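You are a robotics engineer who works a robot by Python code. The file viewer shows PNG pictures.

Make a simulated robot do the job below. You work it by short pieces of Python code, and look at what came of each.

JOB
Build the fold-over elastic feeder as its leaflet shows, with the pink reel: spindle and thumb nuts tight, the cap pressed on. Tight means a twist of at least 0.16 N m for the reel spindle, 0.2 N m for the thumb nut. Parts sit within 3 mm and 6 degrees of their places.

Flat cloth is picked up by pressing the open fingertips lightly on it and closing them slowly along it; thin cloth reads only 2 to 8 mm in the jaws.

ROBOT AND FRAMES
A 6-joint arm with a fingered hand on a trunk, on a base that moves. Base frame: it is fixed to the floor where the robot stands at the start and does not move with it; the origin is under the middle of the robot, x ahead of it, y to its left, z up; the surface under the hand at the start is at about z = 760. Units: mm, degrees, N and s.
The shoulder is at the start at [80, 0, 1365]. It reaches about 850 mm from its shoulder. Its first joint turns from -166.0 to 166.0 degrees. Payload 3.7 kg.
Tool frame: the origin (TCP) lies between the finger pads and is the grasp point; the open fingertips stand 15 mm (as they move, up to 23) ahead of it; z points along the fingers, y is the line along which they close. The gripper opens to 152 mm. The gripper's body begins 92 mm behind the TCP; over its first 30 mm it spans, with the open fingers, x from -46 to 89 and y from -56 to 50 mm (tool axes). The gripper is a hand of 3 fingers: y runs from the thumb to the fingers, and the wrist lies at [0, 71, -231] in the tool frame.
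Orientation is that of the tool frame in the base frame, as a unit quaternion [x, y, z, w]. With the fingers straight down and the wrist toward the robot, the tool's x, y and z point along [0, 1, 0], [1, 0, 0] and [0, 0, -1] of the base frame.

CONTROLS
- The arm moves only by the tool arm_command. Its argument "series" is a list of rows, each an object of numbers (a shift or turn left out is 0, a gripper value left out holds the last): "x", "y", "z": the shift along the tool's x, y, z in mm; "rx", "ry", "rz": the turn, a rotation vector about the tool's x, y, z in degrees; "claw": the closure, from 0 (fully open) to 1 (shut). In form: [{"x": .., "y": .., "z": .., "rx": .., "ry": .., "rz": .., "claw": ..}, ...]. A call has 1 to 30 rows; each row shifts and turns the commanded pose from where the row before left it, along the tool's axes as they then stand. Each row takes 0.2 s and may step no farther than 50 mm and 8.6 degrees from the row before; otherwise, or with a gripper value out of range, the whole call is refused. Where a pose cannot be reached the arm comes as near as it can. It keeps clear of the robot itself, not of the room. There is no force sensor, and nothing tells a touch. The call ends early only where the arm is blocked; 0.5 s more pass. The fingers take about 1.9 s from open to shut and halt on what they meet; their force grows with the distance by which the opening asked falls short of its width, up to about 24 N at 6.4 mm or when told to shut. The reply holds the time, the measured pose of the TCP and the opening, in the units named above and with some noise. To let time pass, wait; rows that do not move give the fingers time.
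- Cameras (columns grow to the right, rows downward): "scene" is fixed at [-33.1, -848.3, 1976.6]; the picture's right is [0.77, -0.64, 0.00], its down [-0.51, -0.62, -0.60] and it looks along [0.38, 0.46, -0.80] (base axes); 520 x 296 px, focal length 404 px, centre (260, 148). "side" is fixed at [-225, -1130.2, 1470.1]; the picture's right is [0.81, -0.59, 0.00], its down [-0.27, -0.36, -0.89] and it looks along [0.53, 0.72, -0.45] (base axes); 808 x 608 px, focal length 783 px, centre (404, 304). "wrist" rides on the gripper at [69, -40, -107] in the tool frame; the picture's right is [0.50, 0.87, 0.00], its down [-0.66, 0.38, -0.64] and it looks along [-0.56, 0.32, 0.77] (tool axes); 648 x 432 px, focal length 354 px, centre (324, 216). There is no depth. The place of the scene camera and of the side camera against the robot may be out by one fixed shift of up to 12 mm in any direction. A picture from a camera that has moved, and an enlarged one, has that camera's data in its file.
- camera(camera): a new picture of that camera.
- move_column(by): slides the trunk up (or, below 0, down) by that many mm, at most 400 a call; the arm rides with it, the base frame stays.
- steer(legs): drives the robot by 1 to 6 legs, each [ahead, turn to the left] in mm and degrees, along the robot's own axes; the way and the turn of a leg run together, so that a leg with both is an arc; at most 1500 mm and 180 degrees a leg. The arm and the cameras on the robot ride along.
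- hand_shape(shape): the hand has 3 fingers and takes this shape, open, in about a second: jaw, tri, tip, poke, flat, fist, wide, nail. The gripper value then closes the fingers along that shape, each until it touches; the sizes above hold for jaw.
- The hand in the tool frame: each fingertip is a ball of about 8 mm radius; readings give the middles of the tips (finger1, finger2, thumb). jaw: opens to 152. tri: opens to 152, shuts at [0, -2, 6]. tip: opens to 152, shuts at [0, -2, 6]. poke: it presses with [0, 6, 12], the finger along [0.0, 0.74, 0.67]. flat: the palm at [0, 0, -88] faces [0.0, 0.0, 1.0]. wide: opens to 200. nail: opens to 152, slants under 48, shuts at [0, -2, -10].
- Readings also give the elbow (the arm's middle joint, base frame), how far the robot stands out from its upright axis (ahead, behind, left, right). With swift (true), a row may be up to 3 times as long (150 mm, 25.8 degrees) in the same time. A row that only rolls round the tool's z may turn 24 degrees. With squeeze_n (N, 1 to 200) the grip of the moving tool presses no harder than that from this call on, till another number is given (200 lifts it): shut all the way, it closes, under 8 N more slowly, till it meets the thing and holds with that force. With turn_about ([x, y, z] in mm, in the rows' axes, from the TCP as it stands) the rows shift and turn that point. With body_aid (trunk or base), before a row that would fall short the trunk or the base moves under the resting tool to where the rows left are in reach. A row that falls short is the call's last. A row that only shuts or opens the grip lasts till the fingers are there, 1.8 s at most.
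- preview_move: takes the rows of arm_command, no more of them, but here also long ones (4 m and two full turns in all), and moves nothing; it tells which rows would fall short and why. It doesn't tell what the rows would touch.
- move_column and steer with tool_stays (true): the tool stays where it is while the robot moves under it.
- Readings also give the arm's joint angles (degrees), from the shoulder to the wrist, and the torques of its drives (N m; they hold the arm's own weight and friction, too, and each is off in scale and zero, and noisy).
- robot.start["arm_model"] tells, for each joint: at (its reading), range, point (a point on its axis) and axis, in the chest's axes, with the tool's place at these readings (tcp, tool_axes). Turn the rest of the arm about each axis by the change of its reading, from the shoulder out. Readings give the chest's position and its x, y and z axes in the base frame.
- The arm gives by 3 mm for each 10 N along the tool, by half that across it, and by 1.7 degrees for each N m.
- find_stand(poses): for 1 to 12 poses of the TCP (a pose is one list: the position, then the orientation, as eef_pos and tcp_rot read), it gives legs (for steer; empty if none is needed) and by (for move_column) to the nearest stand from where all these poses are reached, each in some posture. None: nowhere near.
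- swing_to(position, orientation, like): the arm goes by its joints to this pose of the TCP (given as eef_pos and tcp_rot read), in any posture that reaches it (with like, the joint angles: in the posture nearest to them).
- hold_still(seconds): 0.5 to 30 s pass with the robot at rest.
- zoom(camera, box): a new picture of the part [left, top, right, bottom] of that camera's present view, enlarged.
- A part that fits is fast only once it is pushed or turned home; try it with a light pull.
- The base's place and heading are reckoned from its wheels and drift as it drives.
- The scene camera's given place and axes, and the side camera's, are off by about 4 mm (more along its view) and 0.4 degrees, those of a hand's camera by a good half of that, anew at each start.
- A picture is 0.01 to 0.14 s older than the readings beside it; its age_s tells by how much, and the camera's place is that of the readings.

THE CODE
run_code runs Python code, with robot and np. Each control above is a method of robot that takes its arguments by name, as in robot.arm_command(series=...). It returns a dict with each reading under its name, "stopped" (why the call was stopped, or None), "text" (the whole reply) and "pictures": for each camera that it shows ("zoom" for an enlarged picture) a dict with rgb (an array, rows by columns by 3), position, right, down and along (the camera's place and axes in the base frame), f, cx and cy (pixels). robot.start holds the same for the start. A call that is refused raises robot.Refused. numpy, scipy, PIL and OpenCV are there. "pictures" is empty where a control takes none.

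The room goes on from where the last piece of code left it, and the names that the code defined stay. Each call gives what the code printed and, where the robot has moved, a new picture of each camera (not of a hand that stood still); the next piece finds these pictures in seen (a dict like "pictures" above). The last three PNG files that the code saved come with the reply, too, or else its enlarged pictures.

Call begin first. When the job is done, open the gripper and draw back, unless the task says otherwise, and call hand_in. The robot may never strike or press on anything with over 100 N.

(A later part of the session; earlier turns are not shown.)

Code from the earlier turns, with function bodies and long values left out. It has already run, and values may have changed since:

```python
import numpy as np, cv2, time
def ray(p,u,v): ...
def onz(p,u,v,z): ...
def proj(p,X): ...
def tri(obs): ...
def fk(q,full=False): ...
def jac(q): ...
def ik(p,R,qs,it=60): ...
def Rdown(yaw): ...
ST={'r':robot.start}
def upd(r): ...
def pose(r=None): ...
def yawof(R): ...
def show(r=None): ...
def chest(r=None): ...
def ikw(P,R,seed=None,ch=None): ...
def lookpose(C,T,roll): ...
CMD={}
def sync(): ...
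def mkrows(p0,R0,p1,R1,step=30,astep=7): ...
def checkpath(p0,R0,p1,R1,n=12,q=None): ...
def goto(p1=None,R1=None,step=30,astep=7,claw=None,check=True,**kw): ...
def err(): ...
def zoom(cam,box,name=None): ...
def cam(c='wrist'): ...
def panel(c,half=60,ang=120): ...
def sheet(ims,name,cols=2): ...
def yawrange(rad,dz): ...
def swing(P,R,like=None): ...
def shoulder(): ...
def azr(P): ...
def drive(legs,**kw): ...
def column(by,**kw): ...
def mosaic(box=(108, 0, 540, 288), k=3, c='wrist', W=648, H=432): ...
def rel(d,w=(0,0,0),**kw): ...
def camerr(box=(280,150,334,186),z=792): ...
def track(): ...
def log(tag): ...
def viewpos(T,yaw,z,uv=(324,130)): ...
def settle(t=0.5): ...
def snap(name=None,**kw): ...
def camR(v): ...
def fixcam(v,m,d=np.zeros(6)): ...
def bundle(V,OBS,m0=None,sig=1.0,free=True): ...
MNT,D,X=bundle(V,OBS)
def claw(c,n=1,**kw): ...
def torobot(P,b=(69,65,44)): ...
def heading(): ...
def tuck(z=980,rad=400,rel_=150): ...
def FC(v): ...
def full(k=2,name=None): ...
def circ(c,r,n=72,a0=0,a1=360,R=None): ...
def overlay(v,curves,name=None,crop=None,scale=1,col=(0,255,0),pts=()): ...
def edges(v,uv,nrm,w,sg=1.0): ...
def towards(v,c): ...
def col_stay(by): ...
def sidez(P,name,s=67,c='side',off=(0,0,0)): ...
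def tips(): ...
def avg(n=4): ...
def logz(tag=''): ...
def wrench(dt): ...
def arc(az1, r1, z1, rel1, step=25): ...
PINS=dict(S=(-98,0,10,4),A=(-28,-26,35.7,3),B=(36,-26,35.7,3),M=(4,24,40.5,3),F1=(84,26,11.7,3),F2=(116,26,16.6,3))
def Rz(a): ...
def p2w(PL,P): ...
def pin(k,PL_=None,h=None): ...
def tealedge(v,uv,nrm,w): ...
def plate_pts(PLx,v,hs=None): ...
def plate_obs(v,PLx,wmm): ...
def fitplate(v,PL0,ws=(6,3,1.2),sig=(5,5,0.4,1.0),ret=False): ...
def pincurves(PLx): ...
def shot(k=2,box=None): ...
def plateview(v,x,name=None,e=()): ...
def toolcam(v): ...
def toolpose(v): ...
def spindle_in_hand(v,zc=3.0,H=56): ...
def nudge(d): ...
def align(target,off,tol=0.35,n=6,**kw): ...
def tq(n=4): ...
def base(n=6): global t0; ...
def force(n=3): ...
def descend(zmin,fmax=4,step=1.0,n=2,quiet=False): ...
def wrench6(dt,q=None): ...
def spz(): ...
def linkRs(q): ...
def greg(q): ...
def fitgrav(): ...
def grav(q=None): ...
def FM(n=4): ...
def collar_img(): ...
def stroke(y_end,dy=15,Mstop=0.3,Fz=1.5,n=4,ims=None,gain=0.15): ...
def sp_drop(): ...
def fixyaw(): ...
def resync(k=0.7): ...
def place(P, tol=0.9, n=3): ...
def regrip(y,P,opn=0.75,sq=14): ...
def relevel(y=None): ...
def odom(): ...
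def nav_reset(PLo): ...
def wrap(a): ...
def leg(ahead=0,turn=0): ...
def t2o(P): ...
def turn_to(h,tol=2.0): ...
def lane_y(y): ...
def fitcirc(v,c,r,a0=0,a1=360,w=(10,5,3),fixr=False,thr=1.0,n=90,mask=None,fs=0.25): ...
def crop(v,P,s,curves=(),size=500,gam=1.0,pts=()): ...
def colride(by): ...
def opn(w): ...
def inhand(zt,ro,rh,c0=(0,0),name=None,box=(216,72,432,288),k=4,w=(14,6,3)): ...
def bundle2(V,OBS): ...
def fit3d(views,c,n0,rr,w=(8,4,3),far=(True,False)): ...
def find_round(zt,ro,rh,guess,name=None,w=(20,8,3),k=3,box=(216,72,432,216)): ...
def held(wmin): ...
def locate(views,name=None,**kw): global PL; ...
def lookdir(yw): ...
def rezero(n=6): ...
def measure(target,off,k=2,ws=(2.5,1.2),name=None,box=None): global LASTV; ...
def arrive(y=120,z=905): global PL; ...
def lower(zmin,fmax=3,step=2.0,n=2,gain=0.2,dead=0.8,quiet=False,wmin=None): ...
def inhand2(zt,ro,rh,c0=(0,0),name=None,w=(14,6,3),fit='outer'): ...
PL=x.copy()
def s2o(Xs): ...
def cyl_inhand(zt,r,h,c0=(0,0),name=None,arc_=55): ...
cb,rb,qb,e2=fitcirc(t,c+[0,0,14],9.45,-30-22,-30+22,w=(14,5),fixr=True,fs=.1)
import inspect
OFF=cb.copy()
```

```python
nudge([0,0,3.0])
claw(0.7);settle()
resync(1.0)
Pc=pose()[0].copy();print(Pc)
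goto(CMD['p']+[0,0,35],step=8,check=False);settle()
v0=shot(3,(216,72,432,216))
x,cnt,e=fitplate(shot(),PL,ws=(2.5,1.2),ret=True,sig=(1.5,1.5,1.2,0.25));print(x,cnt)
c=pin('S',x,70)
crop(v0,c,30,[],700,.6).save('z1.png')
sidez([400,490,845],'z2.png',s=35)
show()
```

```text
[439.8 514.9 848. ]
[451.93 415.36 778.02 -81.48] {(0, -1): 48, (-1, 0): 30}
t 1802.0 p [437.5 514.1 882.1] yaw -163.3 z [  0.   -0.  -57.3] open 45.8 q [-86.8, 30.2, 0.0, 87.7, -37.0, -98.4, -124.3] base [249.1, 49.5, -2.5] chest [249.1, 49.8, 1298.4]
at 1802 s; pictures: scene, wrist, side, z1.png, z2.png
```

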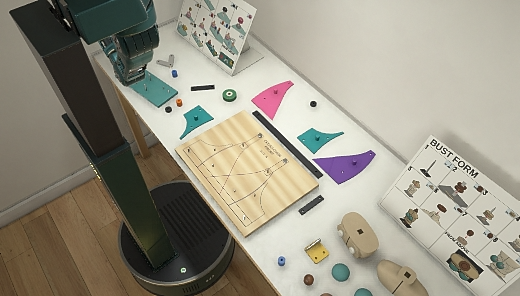

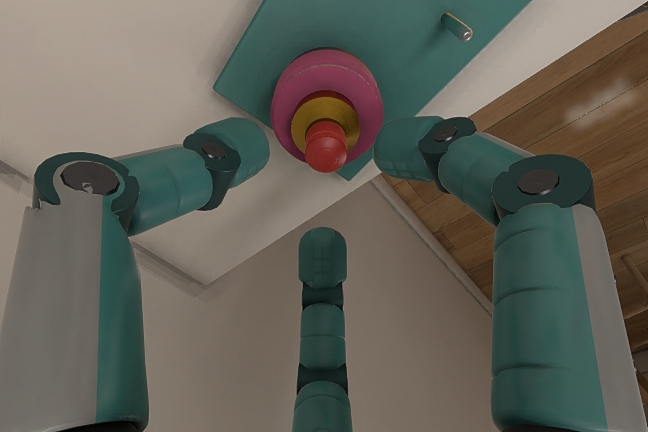

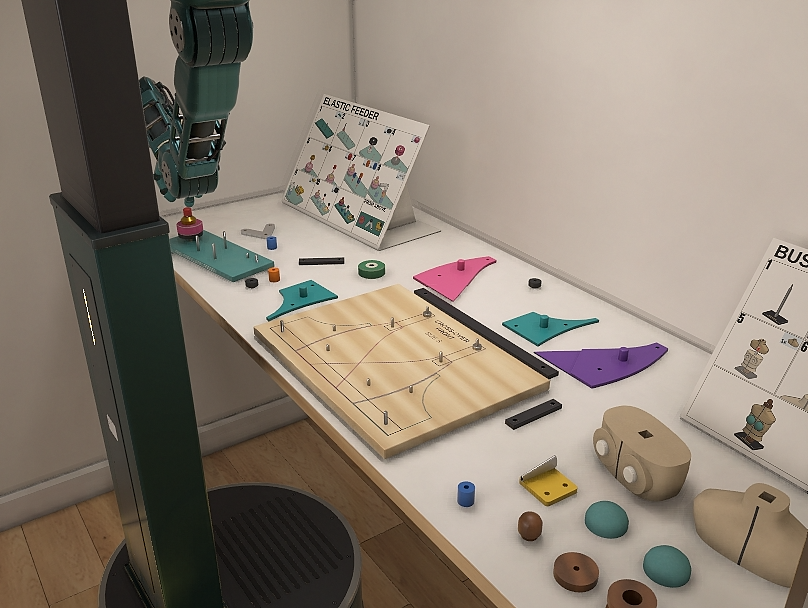

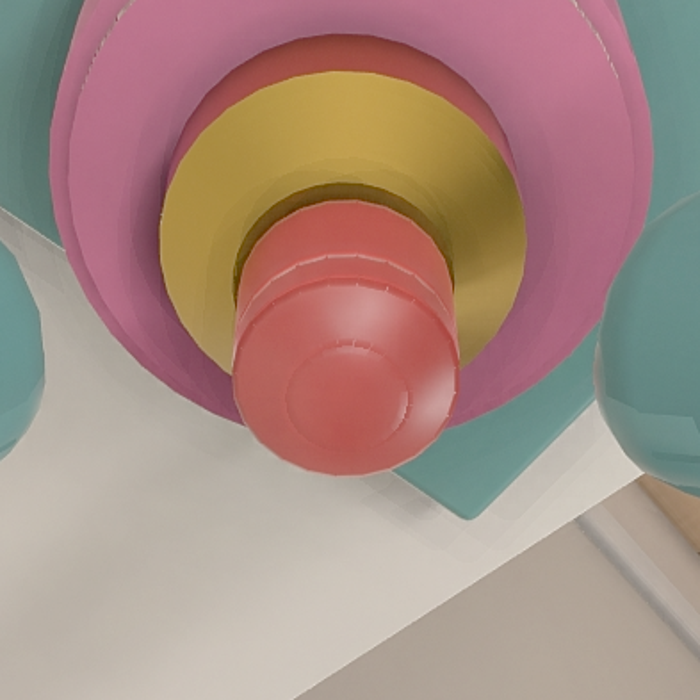

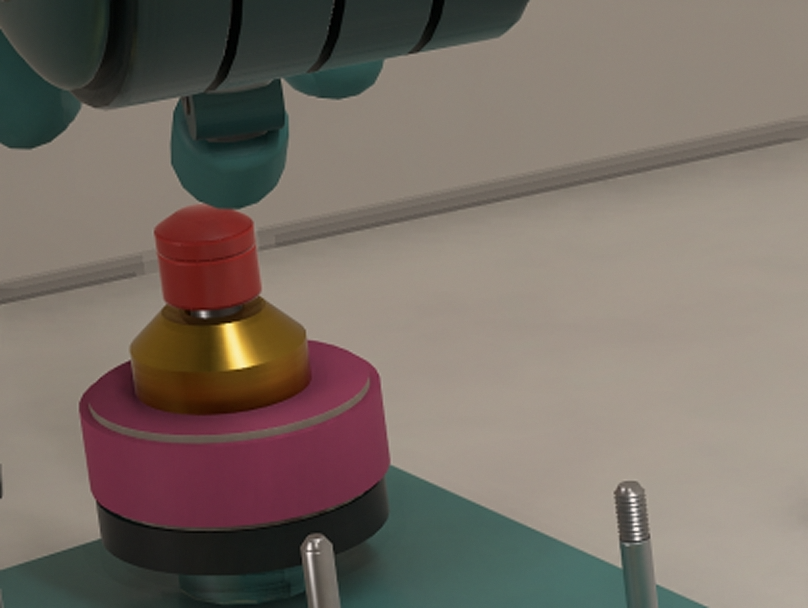

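```python
ct0=fitcirc(v0,np.r_[c[:2],851],9.45,w=(8,4,2));print(ct0[:3])
claw(1.0,squeeze_n=24);settle()
print(tips())
T=tips()
```

```text
(array([437.48, 512.7 , 851.  ]), 10.12, 0.86)
[[ 6.4  3.6  6.8]
 [-5.6  2.5  6.3]
 [-0.1 -4.5  6.9]]
at 1805 s; pictures: scene, wrist, side
```

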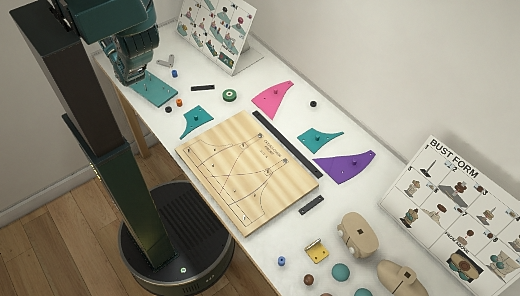

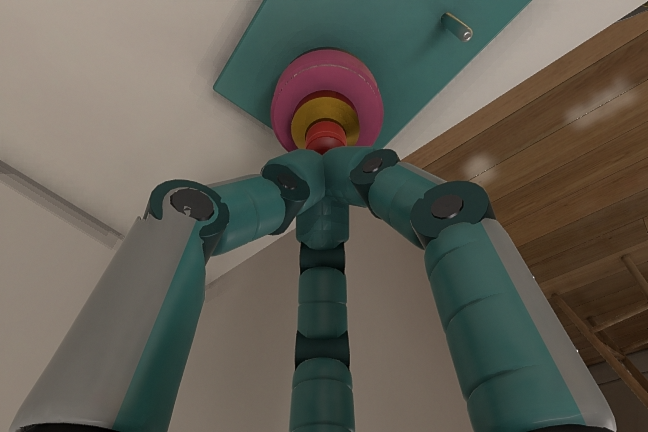

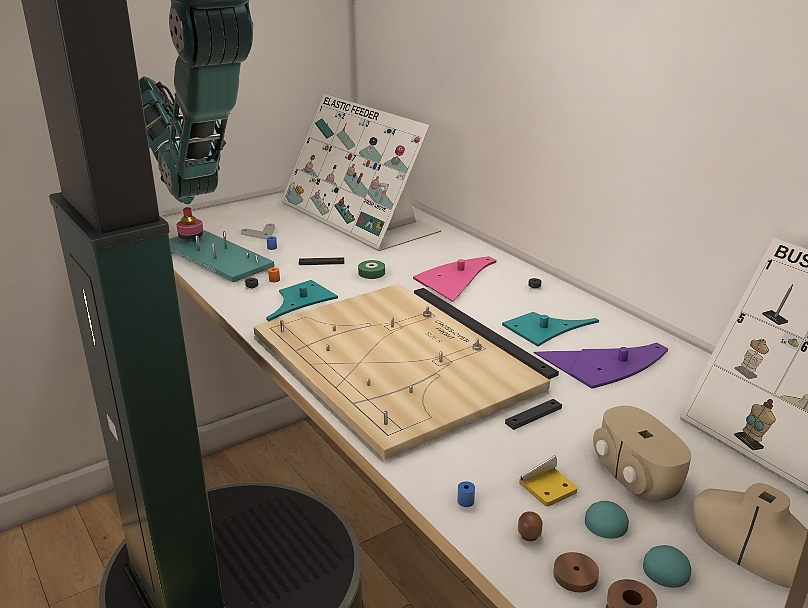

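```python
goto(np.r_[CMD['p'][:2],873],step=5,check=False)
er=align(lambda x:pin('S',x,75),np.array([0.2,0.4,14.5]),tol=.5)
rezero()
def press(zmin,fmax,step=1.0,n=3):
    log=[]
    while CMD['p'][2]>zmin+1e-6:
        nudge([0,0,-min(step,CMD['p'][2]-zmin)]);F,M=FM(n)
        print('z %.1f'%CMD['p'][2],pose()[0],'F',F,ST['r']['opening'],tips().mean(0));log.append((CMD['p'][2],F[2]))
        if F[2]>fmax or np.linalg.norm(F[:2])>8: break
    return log
log=press(852,22)
sidez([400,490,845],'z2.png',s=35)
```

```text
align [-1.23 -0.81 -4.91] plate [452.25 414.86 777.77 -81.45] {(0, -1): 50, (-1, 0): 22}
align [-0.1  -0.09 -4.44] plate [452.82 415.23 777.65 -81.44] {(0, -1): 50, (-1, 0): 22}
z 872.0 [439.1 511.1 871. ] F [-0.26  0.48  0.47] 0.0 [0.23 0.53 6.67]
z 871.0 [438.3 513.1 871.2] F [-0.21  0.11  0.22] 0.0 [0.23 0.53 6.67]
z 870.0 [438.5 512.6 869.9] F [ 0.05  0.72 -0.3 ] 0.0 [0.23 0.53 6.67]
z 869.0 [438.4 512.5 868.9] F [-0.08  0.3   0.72] 0.0 [-0.53  0.63  6.83]
z 868.0 [438.4 512.6 868.8] F [-0.01 -0.14  4.29] 0.0 [-0.47  0.23  6.83]
z 867.0 [438.4 512.6 868.7] F [0.12 0.22 4.02] 0.0 [0.13 1.1  6.73]
z 866.0 [438.4 512.7 868.7] F [ 0.12 -0.1   5.94] 0.0 [0.13 1.1  6.73]
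z 865.0 [438.3 512.7 868.6] F [-0.24 -0.95  7.68] 0.0 [0.13 1.1  6.73]
z 864.0 [438.3 512.7 868.5] F [-0.62 -0.73  8.45] 0.0 [0.13 1.1  6.73]
z 863.0 [437.9 513.  868.5] F [-0.95  0.7  10.41] 0.0 [0.13 1.1  6.73]
z 862.0 [437.8 513.  868.5] F [-1.05  1.26 12.3 ] 0.0 [0.13 1.1  6.73]
z 861.0 [437.8 513.  868.4] F [-1.18  1.19 14.  ] 0.0 [0.07 0.67 6.4 ]
z 860.0 [437.8 513.  868.4] F [-1.    0.76 15.19] 0.0 [0.07 0.67 6.4 ]
z 859.0 [437.8 513.  868.3] F [-1.27  1.   16.87] 0.0 [0.07 0.67 6.4 ]
z 858.0 [437.7 513.1 868.2] F [-0.3  -0.75 18.81] 0.0 [0.07 0.67 6.4 ]
z 857.0 [437.8 513.1 868.2] F [-2.33 -1.63 19.08] 0.0 [0.07 0.67 6.4 ]
z 856.0 [437.8 513.1 868.2] F [-2.35 -2.02 20.58] 0.0 [0.07 0.67 6.4 ]
z 855.0 [437.8 513.1 868.1] F [-3.09 -2.29 23.18] 0.0 [0.07 0.67 6.4 ]
at 1846 s; pictures: scene, wrist, side, z2.png
```

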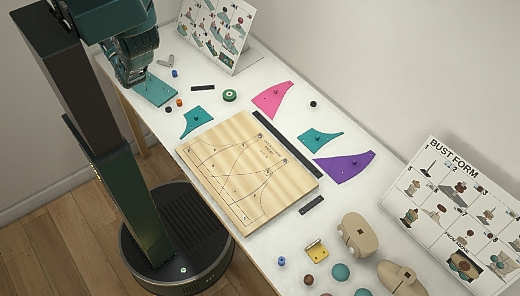

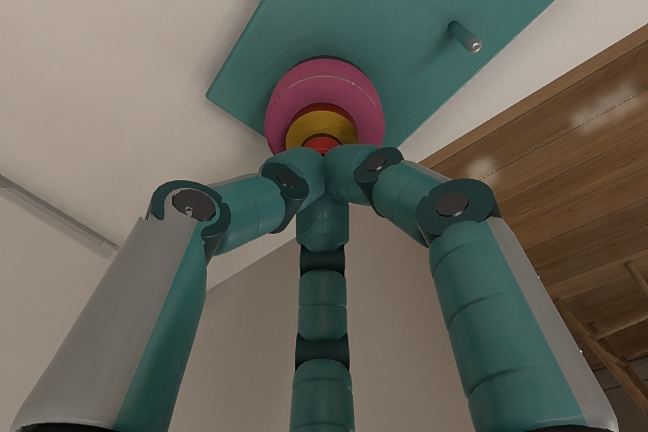

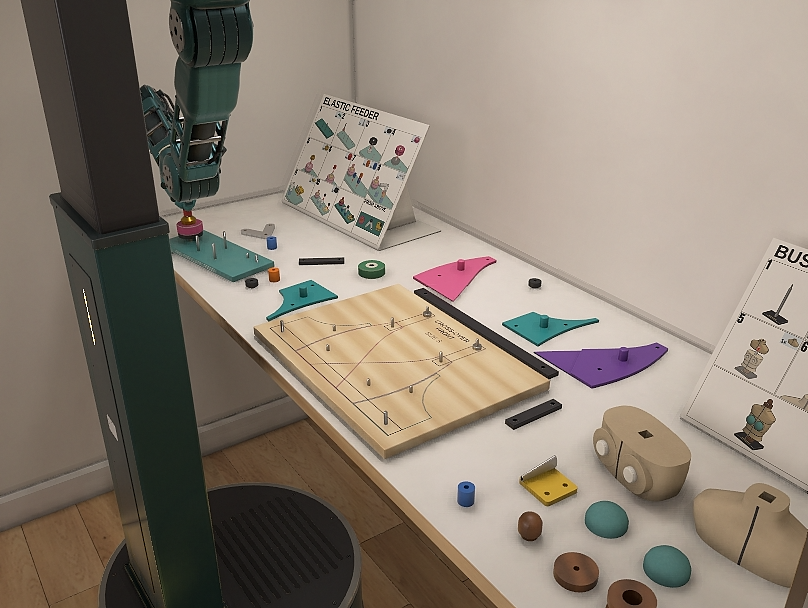

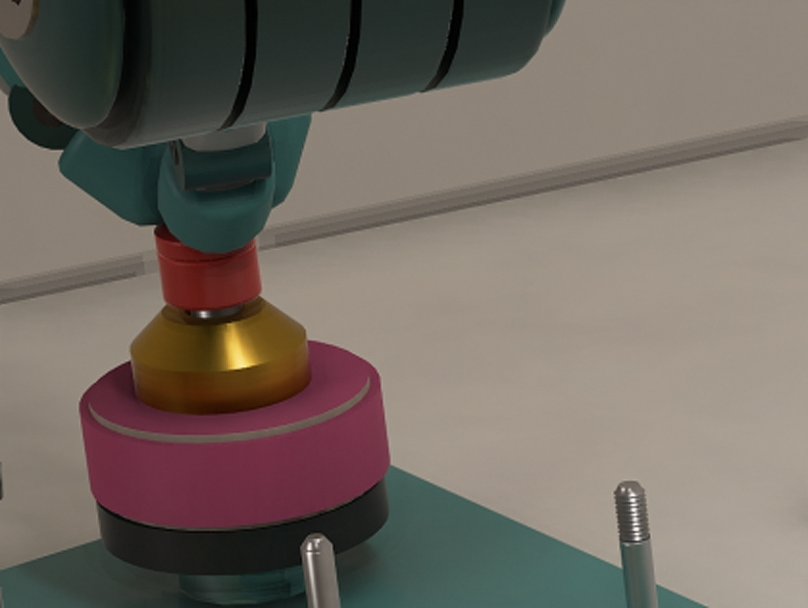

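```python
goto(np.r_[CMD['p'][:2],878],step=4,check=False);settle()
claw(0.72);settle()
place([438.4,512.6,876]);
goto(np.r_[CMD['p'][:2],851.5],step=4,check=False);settle();show()
rezero()
claw(1.0,squeeze_n=10);print(FM(4)[0],ST['r']['opening'],tips())
for i in range(8):
    nudge([0,0,0.7]);F,M=FM(4);print(CMD['p'][2],pose()[0],F,ST['r']['opening'])
    if F[2]<-3: break
sidez([400,490,845],'z2.png',s=35)
```

```text
t 1852.8 p [436.7 512.6 850.8] yaw -162.9 z [  0.4  -0.  -57.3] open 42.2 q [-87.2, 28.2, 0.0, 84.1, -37.0, -93.7, -121.0] base [249.1, 49.5, -2.5] chest [248.3, 50.2, 1297.8]
[-0.3  -2.07 -3.16] 15.3 [[ 12.7   7.    5. ]
 [-12.9   6.5   5.8]
 [ -0.2 -16.1   5.6]]
852.2 [436.9 512.7 850.9] [-1.12 -3.8  -5.89] 15.2
at 1863 s; pictures: scene, wrist, side, z2.png
```

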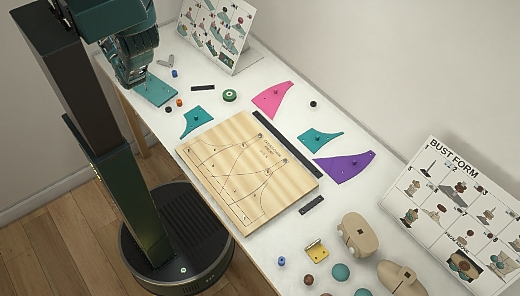

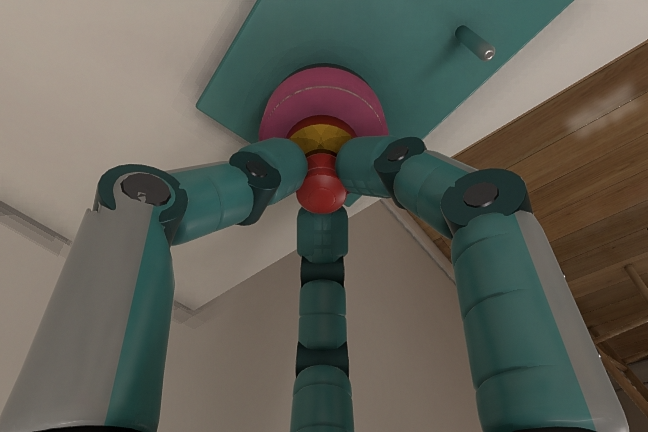

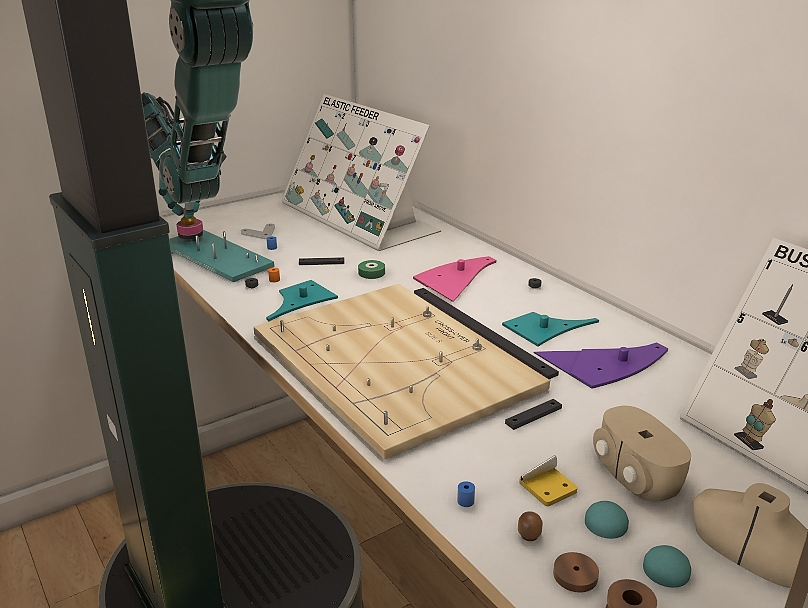

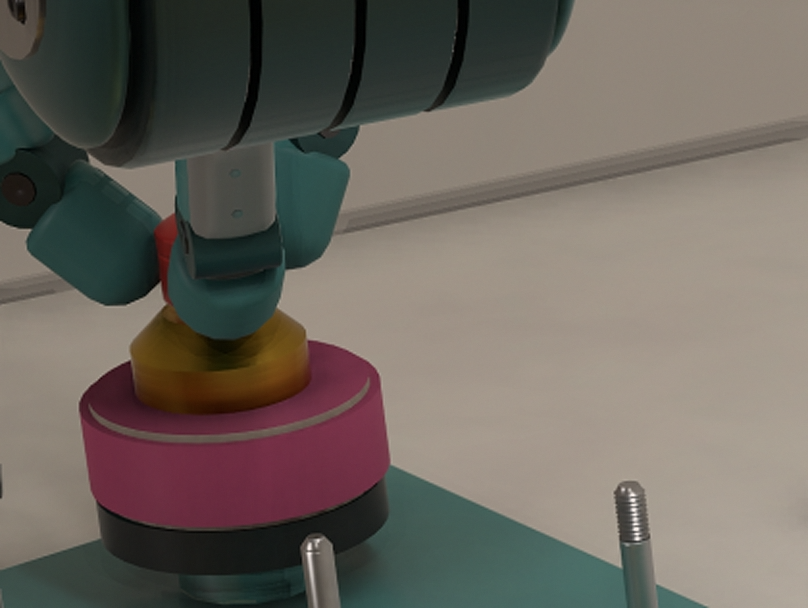

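```python
for i in range(6):
    F,M=FM(4);print(CMD['p'],pose()[0],F,M,ST['r']['opening'])
    d=np.r_[np.clip(0.3*F[:2],-1,1),np.clip(0.4*(F[2]+4),-1,1)]
    nudge(d)
F,M=FM(8);print(pose()[0],F,M)
sidez([400,490,845],'z2.png',s=35)
```

```text
[438.4 512.6 852.2] [437.1 513.2 850.9] [-1.29 -3.62 -5.56] [0.23 0.01 0.01] 14.8
[438.01 511.6  851.58] [436.5 512.5 852.2] [ 0.66  2.56 -5.42] [0.17 0.02 0.17] 14.3
[438.21 512.37 851.01] [436.8 513.1 852.3] [ 0.62 -0.6  -4.58] [0.13 0.19 0.03] 14.1
[438.4  512.19 850.77] [436.6 512.9 852.2] [ 1.52  0.48 -4.52] [0.12 0.04 0.08] 15.1
[438.85 512.33 850.57] [436.5 512.9 851.7] [ 1.56  1.63 -3.3 ] [ 0.12 -0.16  0.08] 15.5
[439.32 512.82 850.85] [436.9 513.2 852.1] [ 0.68 -0.71 -3.62] [ 0.03  0.01 -0.02] 15.2
[436.8 513.2 852. ] [ 0.33 -1.34 -3.35] [ 0.1  -0.01  0.02]
at 1884 s; pictures: scene, wrist, side, z2.png
```

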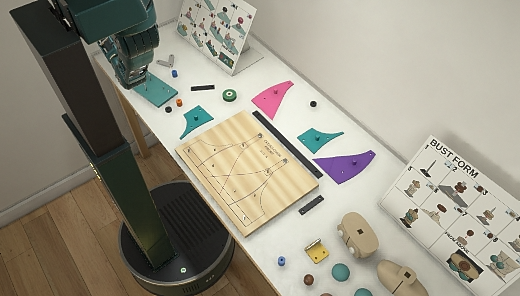

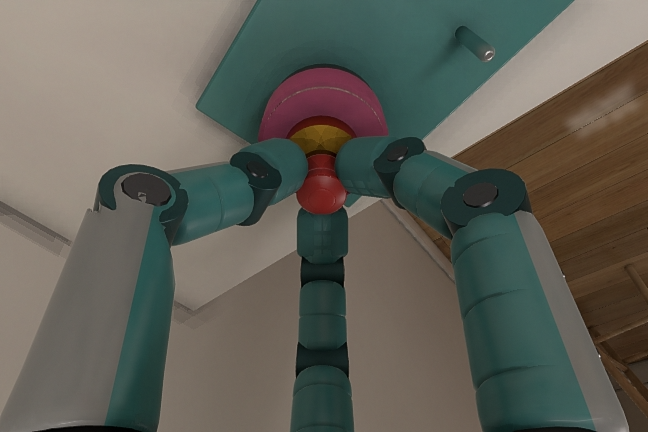

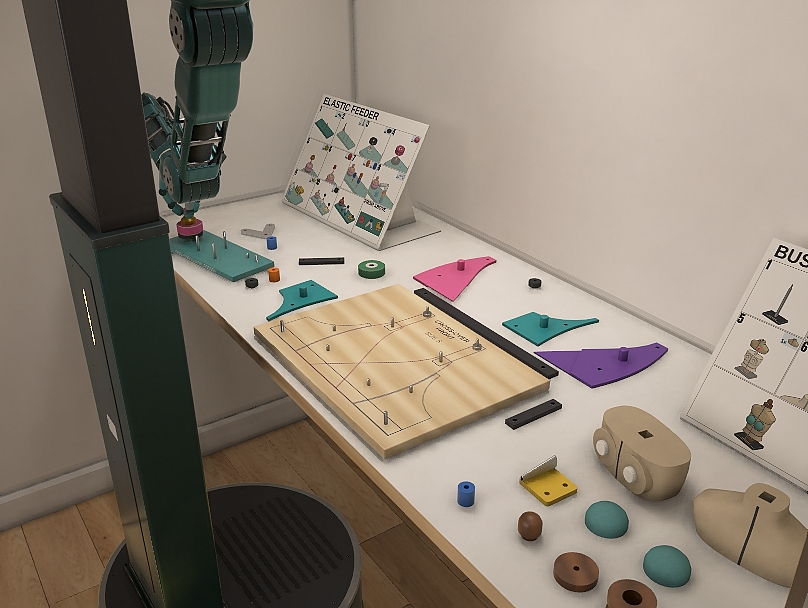

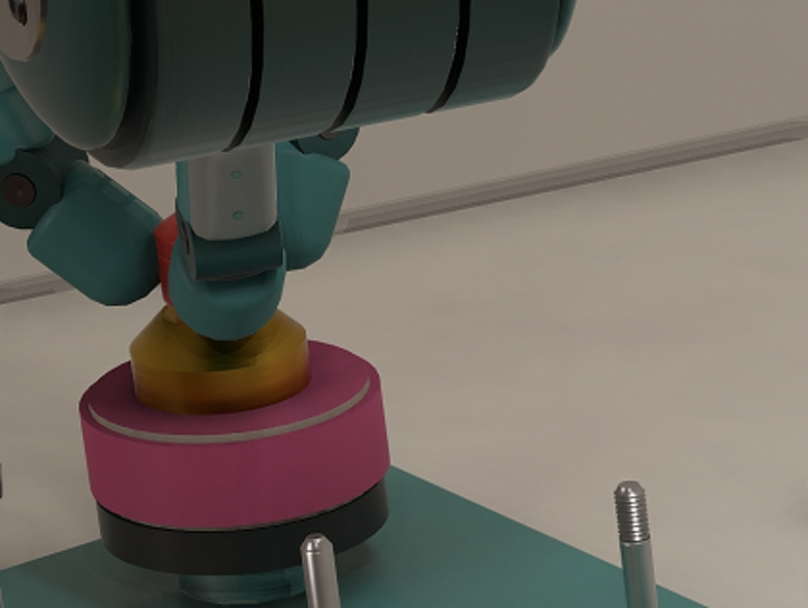

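```python
nudge([0,0,-1.5]);claw(0.72);settle();resync(1.0)
goto(np.r_[CMD['p'][:2],878],step=6,check=False);settle()
claw(1.0,squeeze_n=24)
goto(np.r_[CMD['p'][:2],873],step=5,check=False)
er=align(lambda x:pin('S',x,75),np.array([0.2,0.4,14.5]),tol=.6)
rezero()
log=press(846,31,step=2.5,n=2)
goto(np.r_[CMD['p'][:2],900],step=5,check=False);settle()
claw(0.6)
sidez([400,490,845],'z2.png',s=35)
show()
```

```text
align [ 0.51  0.04 -4.82] plate [452.14 415.81 778.07 -81.42] {(0, -1): 50, (-1, 0): 22}
z 870.5 [437.5 513.2 868.2] F [ 0.1  -0.14 -0.03] 0.0 [-0.2  -0.07  6.47]
z 868.0 [437.4 513.1 867.7] F [0.09 0.52 3.38] 0.0 [-0.37 -0.43  7.  ]
z 865.5 [437.6 514.1 869. ] F [-0.09 -1.    6.46] 0.0 [-0.37 -0.43  7.  ]
z 863.0 [437.5 514.  868.8] F [-0.35 -1.51 10.04] 0.0 [-0.37 -0.43  7.  ]
z 860.5 [437.5 513.9 868.7] F [ 0.04 -1.36 14.33] 0.0 [-0.17 -0.1   6.53]
z 858.0 [436.  512.2 867.9] F [-0.53 -1.64 18.33] 0.0 [0.1  0.47 6.57]
z 855.5 [436.  512.3 867.8] F [-2.   -3.69 23.44] 0.0 [0.1  0.47 6.57]
z 853.0 [435.9 512.2 867.6] F [-0.7  -2.62 28.09] 0.0 [0.1  0.47 6.57]
z 850.5 [435.9 512.2 867.5] F [-0.42 -2.53 31.2 ] 0.0 [-0.2   0.43  6.3 ]
t 1914.0 p [436.6 513.4 898.4] yaw -162.8 z [  0.4  -0.2 -57.3] open 60.4 q [-87.2, 30.8, 0.0, 90.5, -37.7, -100.7, -126.5] base [249.1, 49.5, -2.5] chest [249.1, 49.5, 1298.8]
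at 1914 s; pictures: scene, wrist, side, z2.png
```

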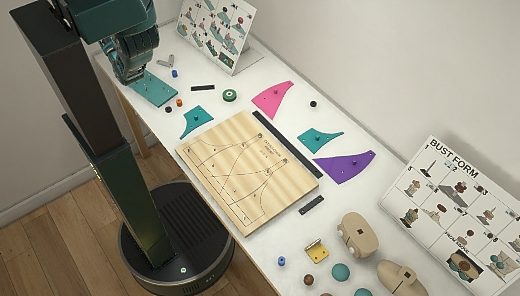

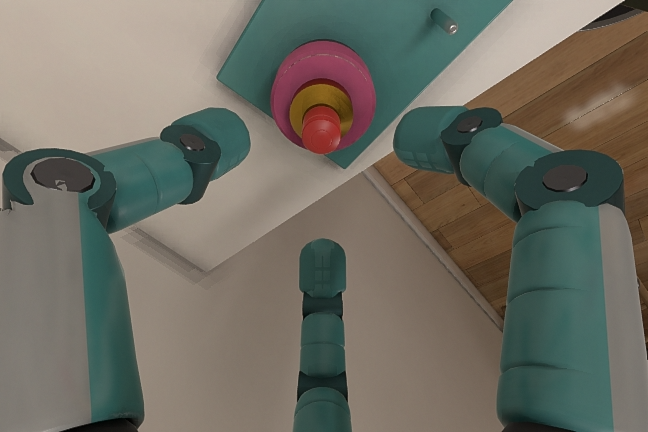

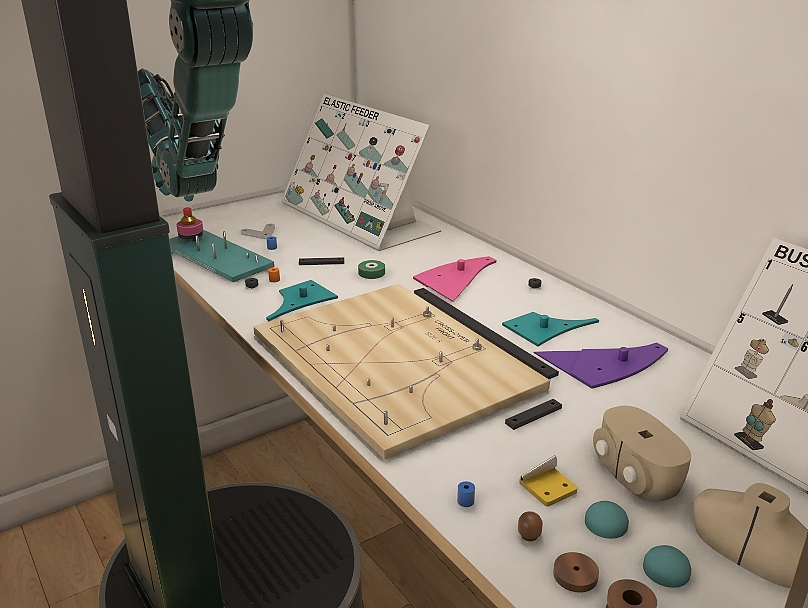

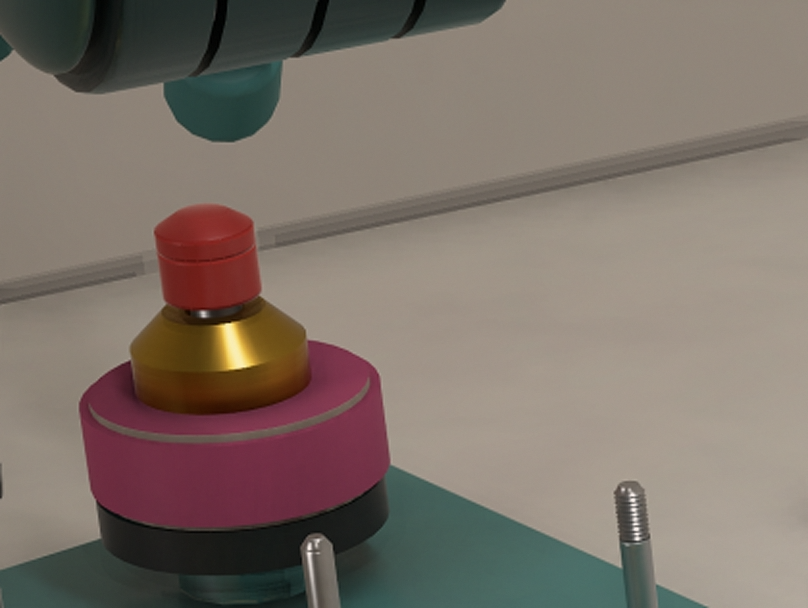

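```python
print(X.keys())
for k in X:
    p=s2o(X[k]);print(k,p,azr(p))
for k in PINS: print(k,pin(k),azr(pin(k)))
print(shoulder())
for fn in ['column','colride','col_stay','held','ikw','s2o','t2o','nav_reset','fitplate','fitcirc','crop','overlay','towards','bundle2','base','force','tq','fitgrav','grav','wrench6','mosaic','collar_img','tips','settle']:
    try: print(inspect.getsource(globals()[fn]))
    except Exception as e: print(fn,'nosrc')
zoom('scene',[110,30,270,150],'z1.png')
```

```text
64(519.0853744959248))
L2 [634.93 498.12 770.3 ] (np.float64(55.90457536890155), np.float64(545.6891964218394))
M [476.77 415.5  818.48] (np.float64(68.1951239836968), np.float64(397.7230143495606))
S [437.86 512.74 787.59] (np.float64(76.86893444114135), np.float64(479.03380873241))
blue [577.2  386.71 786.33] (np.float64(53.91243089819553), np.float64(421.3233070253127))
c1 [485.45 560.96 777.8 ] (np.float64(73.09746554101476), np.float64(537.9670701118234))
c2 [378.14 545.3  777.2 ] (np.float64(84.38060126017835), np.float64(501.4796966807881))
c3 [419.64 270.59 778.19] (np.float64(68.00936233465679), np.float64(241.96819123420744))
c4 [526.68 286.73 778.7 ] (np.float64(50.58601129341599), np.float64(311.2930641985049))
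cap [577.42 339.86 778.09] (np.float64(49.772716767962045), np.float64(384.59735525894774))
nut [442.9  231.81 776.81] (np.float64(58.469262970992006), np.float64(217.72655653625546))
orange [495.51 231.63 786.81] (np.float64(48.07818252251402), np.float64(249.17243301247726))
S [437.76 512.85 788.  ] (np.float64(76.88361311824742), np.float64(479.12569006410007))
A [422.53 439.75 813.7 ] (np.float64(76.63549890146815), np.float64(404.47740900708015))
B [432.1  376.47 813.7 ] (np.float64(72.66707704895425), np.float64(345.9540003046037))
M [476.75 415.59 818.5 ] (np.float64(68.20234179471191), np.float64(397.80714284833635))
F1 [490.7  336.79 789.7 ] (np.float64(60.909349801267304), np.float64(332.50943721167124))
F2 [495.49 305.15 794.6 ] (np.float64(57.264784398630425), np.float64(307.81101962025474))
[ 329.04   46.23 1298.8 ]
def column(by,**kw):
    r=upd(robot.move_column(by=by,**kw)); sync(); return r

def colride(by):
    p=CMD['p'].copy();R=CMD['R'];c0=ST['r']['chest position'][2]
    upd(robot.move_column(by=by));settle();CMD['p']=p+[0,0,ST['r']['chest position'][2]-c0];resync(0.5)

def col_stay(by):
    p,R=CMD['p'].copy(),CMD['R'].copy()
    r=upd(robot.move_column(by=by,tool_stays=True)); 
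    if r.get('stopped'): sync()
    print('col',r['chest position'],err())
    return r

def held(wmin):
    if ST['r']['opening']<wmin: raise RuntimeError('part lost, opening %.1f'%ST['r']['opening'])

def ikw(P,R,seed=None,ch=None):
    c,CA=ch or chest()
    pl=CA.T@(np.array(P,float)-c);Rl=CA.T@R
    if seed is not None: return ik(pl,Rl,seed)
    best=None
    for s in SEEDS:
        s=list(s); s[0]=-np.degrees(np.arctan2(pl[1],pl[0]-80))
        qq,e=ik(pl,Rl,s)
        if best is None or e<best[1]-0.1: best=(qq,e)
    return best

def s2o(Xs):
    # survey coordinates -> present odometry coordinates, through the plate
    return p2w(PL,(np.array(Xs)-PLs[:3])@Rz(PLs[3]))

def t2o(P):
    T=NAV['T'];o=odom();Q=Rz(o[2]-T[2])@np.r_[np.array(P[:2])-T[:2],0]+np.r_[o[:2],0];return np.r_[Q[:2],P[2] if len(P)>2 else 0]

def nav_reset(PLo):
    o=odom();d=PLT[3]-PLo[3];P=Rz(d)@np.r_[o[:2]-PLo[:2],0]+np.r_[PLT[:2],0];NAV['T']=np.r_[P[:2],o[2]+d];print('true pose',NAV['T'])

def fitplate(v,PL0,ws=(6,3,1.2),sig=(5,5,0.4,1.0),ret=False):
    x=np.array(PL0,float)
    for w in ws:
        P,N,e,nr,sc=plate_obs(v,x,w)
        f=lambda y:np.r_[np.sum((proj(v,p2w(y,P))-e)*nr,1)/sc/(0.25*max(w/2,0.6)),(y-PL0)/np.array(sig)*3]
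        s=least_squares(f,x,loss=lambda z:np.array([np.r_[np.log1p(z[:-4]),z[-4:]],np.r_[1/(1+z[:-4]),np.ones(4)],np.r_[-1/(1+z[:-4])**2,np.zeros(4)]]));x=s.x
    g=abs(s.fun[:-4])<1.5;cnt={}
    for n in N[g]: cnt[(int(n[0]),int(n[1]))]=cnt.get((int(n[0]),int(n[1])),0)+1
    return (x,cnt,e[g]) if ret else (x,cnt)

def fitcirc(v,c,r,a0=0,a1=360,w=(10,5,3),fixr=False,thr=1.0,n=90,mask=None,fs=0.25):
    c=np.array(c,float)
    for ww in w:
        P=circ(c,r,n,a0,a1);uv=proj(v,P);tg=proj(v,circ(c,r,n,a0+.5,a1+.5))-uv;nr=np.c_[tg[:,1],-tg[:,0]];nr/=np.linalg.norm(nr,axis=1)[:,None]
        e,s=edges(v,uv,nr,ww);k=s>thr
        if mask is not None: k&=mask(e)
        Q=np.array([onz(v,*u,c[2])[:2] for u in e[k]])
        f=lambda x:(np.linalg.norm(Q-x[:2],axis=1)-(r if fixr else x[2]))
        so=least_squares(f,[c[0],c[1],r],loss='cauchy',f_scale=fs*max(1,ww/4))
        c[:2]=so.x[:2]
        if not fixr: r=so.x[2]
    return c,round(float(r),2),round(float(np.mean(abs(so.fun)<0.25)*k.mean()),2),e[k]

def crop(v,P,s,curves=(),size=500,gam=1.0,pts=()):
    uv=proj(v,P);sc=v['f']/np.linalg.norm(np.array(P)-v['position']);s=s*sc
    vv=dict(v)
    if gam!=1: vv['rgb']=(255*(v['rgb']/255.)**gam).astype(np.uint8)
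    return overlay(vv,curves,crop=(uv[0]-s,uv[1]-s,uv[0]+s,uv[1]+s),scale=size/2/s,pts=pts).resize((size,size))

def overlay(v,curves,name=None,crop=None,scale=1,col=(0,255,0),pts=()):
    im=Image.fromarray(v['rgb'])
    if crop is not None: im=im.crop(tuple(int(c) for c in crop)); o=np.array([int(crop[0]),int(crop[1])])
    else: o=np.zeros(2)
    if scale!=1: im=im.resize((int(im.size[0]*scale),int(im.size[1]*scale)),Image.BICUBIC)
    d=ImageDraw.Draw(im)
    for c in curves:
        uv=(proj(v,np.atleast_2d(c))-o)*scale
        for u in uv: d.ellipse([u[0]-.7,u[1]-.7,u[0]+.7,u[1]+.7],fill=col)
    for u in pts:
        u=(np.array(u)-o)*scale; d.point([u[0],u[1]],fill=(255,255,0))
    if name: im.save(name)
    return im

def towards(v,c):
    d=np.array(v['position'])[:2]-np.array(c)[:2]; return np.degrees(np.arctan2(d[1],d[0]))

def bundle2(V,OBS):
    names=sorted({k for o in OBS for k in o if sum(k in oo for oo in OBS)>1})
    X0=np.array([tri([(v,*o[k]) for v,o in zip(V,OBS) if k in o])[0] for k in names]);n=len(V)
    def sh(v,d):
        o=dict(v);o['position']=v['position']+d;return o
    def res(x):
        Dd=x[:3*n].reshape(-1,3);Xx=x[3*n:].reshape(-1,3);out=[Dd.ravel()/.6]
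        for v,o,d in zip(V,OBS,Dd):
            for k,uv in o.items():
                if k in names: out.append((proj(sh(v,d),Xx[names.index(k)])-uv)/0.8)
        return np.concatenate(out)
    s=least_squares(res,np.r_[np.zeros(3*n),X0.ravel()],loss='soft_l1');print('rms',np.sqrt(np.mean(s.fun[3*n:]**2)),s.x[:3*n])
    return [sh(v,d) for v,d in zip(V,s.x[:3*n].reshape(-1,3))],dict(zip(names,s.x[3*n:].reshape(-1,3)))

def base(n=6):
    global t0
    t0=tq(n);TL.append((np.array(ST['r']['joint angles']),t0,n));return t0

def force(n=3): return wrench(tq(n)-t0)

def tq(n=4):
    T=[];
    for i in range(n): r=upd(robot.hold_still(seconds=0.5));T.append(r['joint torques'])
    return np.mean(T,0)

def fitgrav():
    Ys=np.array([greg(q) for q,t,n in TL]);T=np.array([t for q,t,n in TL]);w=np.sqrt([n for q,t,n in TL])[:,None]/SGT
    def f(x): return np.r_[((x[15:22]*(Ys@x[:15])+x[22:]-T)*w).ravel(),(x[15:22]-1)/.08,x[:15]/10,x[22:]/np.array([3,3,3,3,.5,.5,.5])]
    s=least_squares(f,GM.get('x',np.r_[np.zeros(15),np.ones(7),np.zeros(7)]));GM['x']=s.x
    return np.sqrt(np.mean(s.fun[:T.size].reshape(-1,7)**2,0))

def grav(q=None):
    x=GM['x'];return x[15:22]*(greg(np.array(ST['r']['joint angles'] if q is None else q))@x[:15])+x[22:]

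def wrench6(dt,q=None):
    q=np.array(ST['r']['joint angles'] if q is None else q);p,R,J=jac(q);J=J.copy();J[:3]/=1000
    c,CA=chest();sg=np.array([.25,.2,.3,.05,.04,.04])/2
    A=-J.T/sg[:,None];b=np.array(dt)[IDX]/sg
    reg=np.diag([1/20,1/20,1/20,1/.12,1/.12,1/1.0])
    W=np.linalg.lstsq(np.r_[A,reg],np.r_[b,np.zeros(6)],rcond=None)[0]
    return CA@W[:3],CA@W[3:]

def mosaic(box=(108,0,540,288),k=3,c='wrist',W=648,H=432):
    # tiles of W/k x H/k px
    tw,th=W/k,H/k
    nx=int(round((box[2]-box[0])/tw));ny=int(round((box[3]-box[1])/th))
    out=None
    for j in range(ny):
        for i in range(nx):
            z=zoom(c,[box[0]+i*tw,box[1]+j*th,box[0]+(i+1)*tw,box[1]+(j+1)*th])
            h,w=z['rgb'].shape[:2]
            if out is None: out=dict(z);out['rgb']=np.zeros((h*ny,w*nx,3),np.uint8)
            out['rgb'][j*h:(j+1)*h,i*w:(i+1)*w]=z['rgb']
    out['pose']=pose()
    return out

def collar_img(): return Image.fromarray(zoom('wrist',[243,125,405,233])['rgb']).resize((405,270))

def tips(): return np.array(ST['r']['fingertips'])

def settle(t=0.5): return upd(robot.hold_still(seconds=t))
at 1914 s; pictures: z1.png
```

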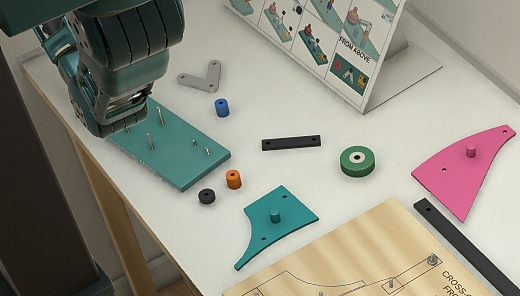

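```python
B1=s2o(X['blue']);yw=azr(B1)[0]+120
goto(np.r_[CMD['p'][:2],905],check=False)
goto(np.r_[B1[:2],905],yw,step=20)
goto(np.r_[B1[:2],825],step=15);relevel();settle()
c,rel=find_round(786.3,12.2,3.7,B1,'z1.png')
show()
```

```text
hole [577.29 385.62 786.3 ] 1.0 outer [577.29 385.62 786.3 ] 11.43 1.0 rel [ -1.15  -0.41 -37.95]
t 1920.1 p [578.1 386.9 824. ] yaw 173.8 z [  0.    0.3 -57.3] open 60.7 q [-64.9, 17.5, 0.0, 95.9, -36.9, -95.0, -120.5] base [249.1, 49.5, -2.5] chest [249.1, 49.5, 1298.8]
at 1920 s; pictures: scene, wrist, side, z1.png
```

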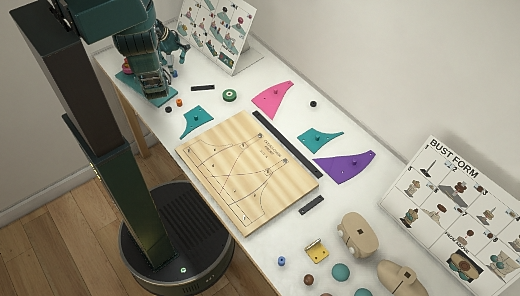

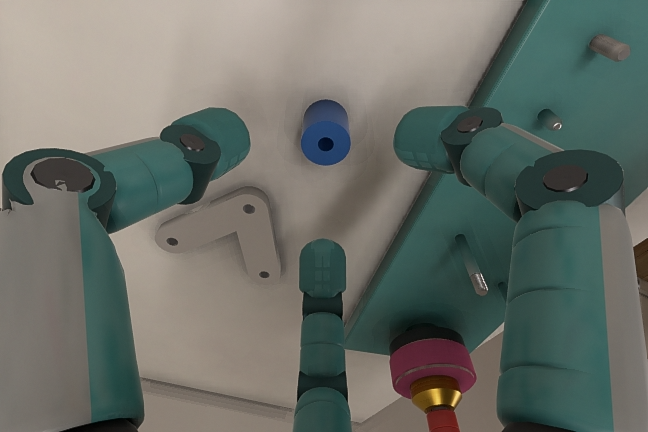

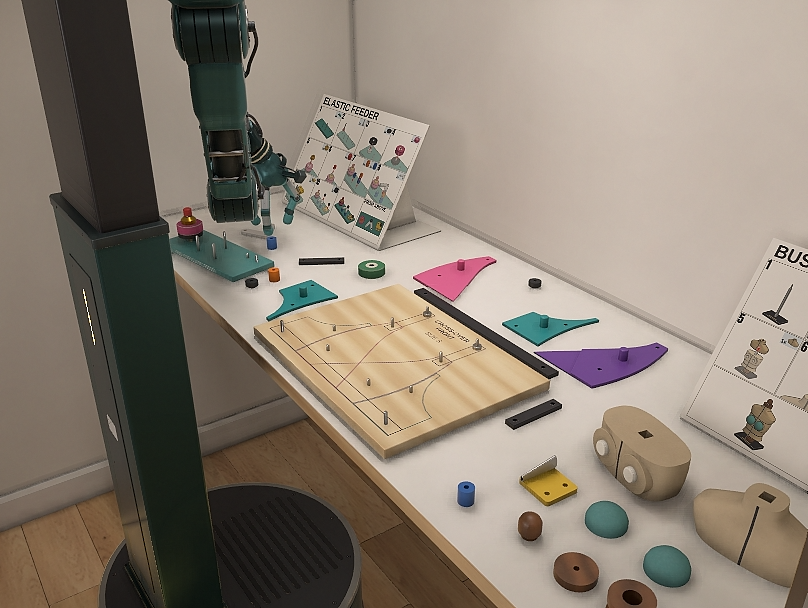

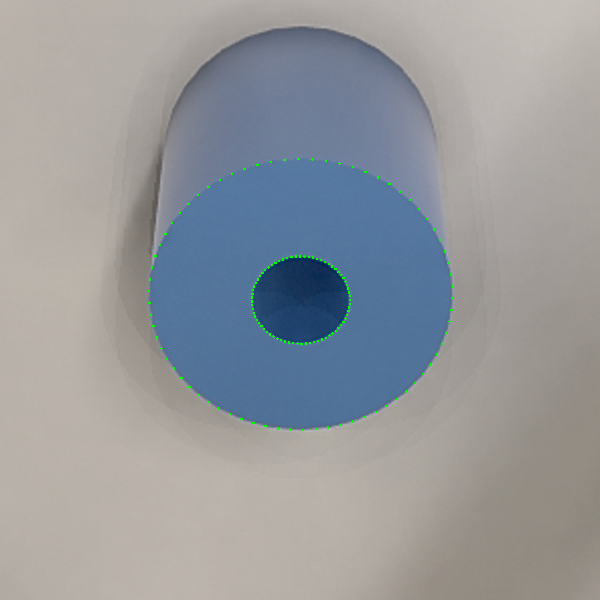

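```python
opn(42)
nudge(np.r_[rel[:2],0])
goto(np.r_[CMD['p'][:2],783+CMD['p'][2]-pose()[0][2]],step=8,check=False);settle()
ct_pre=inhand2(-3.5,11.43,3.7)
p,R=pose();print(p)
nudge(R@np.r_[ct_pre[:2],0]);settle()
claw(1.0,squeeze_n=12);settle()
ct_g=inhand2(-3.5,11.43,3.7);print(tips(),pose()[0])
goto(CMD['p']+[0,0,30],step=5,check=False);settle()
ct=inhand2(-3.5,11.43,3.7,name='z1.png');print(tips())
```

```text
hole [-0.5  -0.02 -3.5 ] 3.65 1.0 outer [-0.49 -0.02 -3.5 ] 11.42 1.0 -> top centre [-0.56  0.02 -3.41] open 40.7
[575.9 386.3 782.9]
hole [-0.27  0.44 -3.5 ] 3.66 0.16 outer [-0.25  1.06 -3.5 ] 11.85 0.57 -> top centre [ 2.19 -0.99 -7.17] open 17.7
[[ 16.7   9.4   5.8]
 [-13.9   8.5   5.8]
 [  0.3 -14.7   5. ]] [577.3 386.5 782.5]
hole [ 1.    2.81 -3.5 ] 3.69 1.0 outer [ 1.    2.78 -3.5 ] 11.57 1.0 -> top centre [ 1.83  2.29 -4.75] open 17.0
[[ 15.8  10.5   5.8]
 [-13.9   8.5   5.8]
 [  0.1 -13.9   5.6]]
at 1931 s; pictures: scene, wrist, side, z1.png
```

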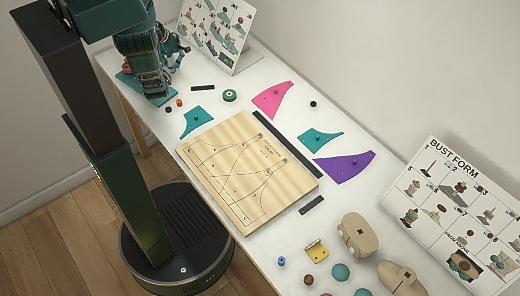

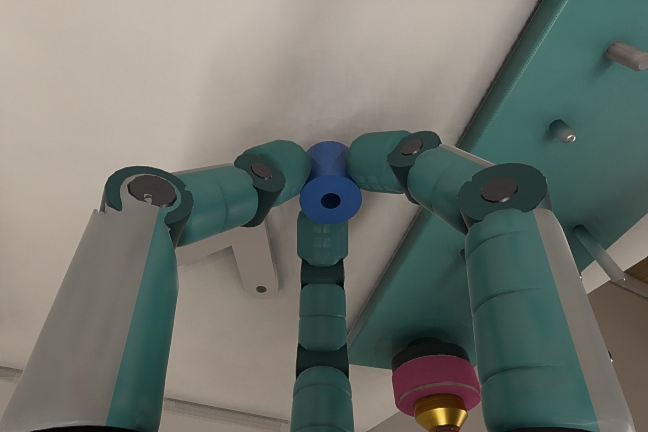

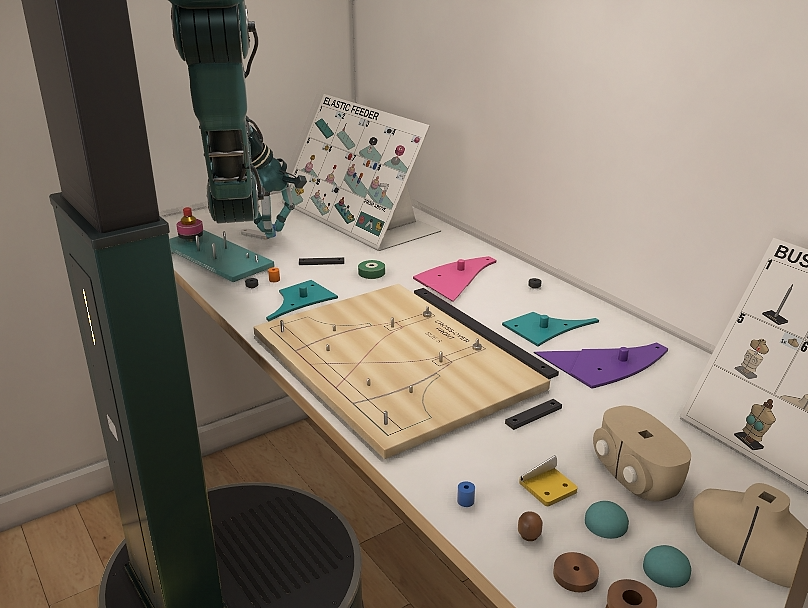

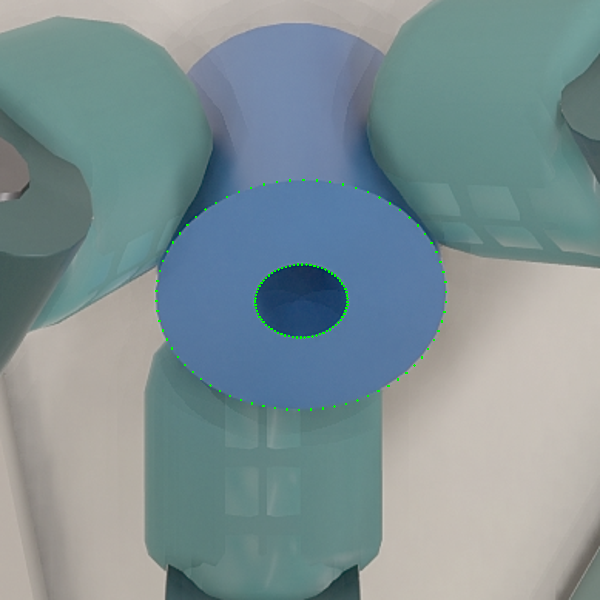

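```python
def bottom(ct,h,r,name=None,span=50):
    t=ST['t'];c0=ct+[0,0,h];a=towards(t,c0)
    c,_,q,e=fitcirc(t,c0,r,a-span,a+span,w=(10,4,2),fixr=True,n=60)
    print('bottom',c,q,'tilt deg',np.degrees((c-ct)[:2]/h))
    if name: crop(t,ct+[0,0,h/2],r*1.4+8,[circ(c,r),circ(ct,r)],600,.6,pts=e).save(name)
    return c
cbm=bottom(ct,24.3,11.43,'z1.png')
OFF=cbm.copy()
PA=pin('A');yw=198
goto(np.r_[CMD['p'][:2],880],step=15)
goto(np.r_[(PA-Rdown(yw)@OFF)[:2],880],yw,step=15,astep=5);relevel();held(12)
goto(np.r_[CMD['p'][:2],PA[2]+OFF[2]+22],step=8)
er,x,cnt=measure(lambda x:pin('A',x),OFF,name='z2.png');print(er,x,cnt)
```

```text
bottom [ 1.63  2.06 19.55] 0.97 tilt deg [-0.45 -0.56]
[ -1.47  -0.06 -21.42] [452.42 416.22 777.5  -81.44] {(0, 1): 52, (0, -1): 61, (-1, 0): 6}
at 1937 s; pictures: scene, wrist, side, z1.png, z2.png
```

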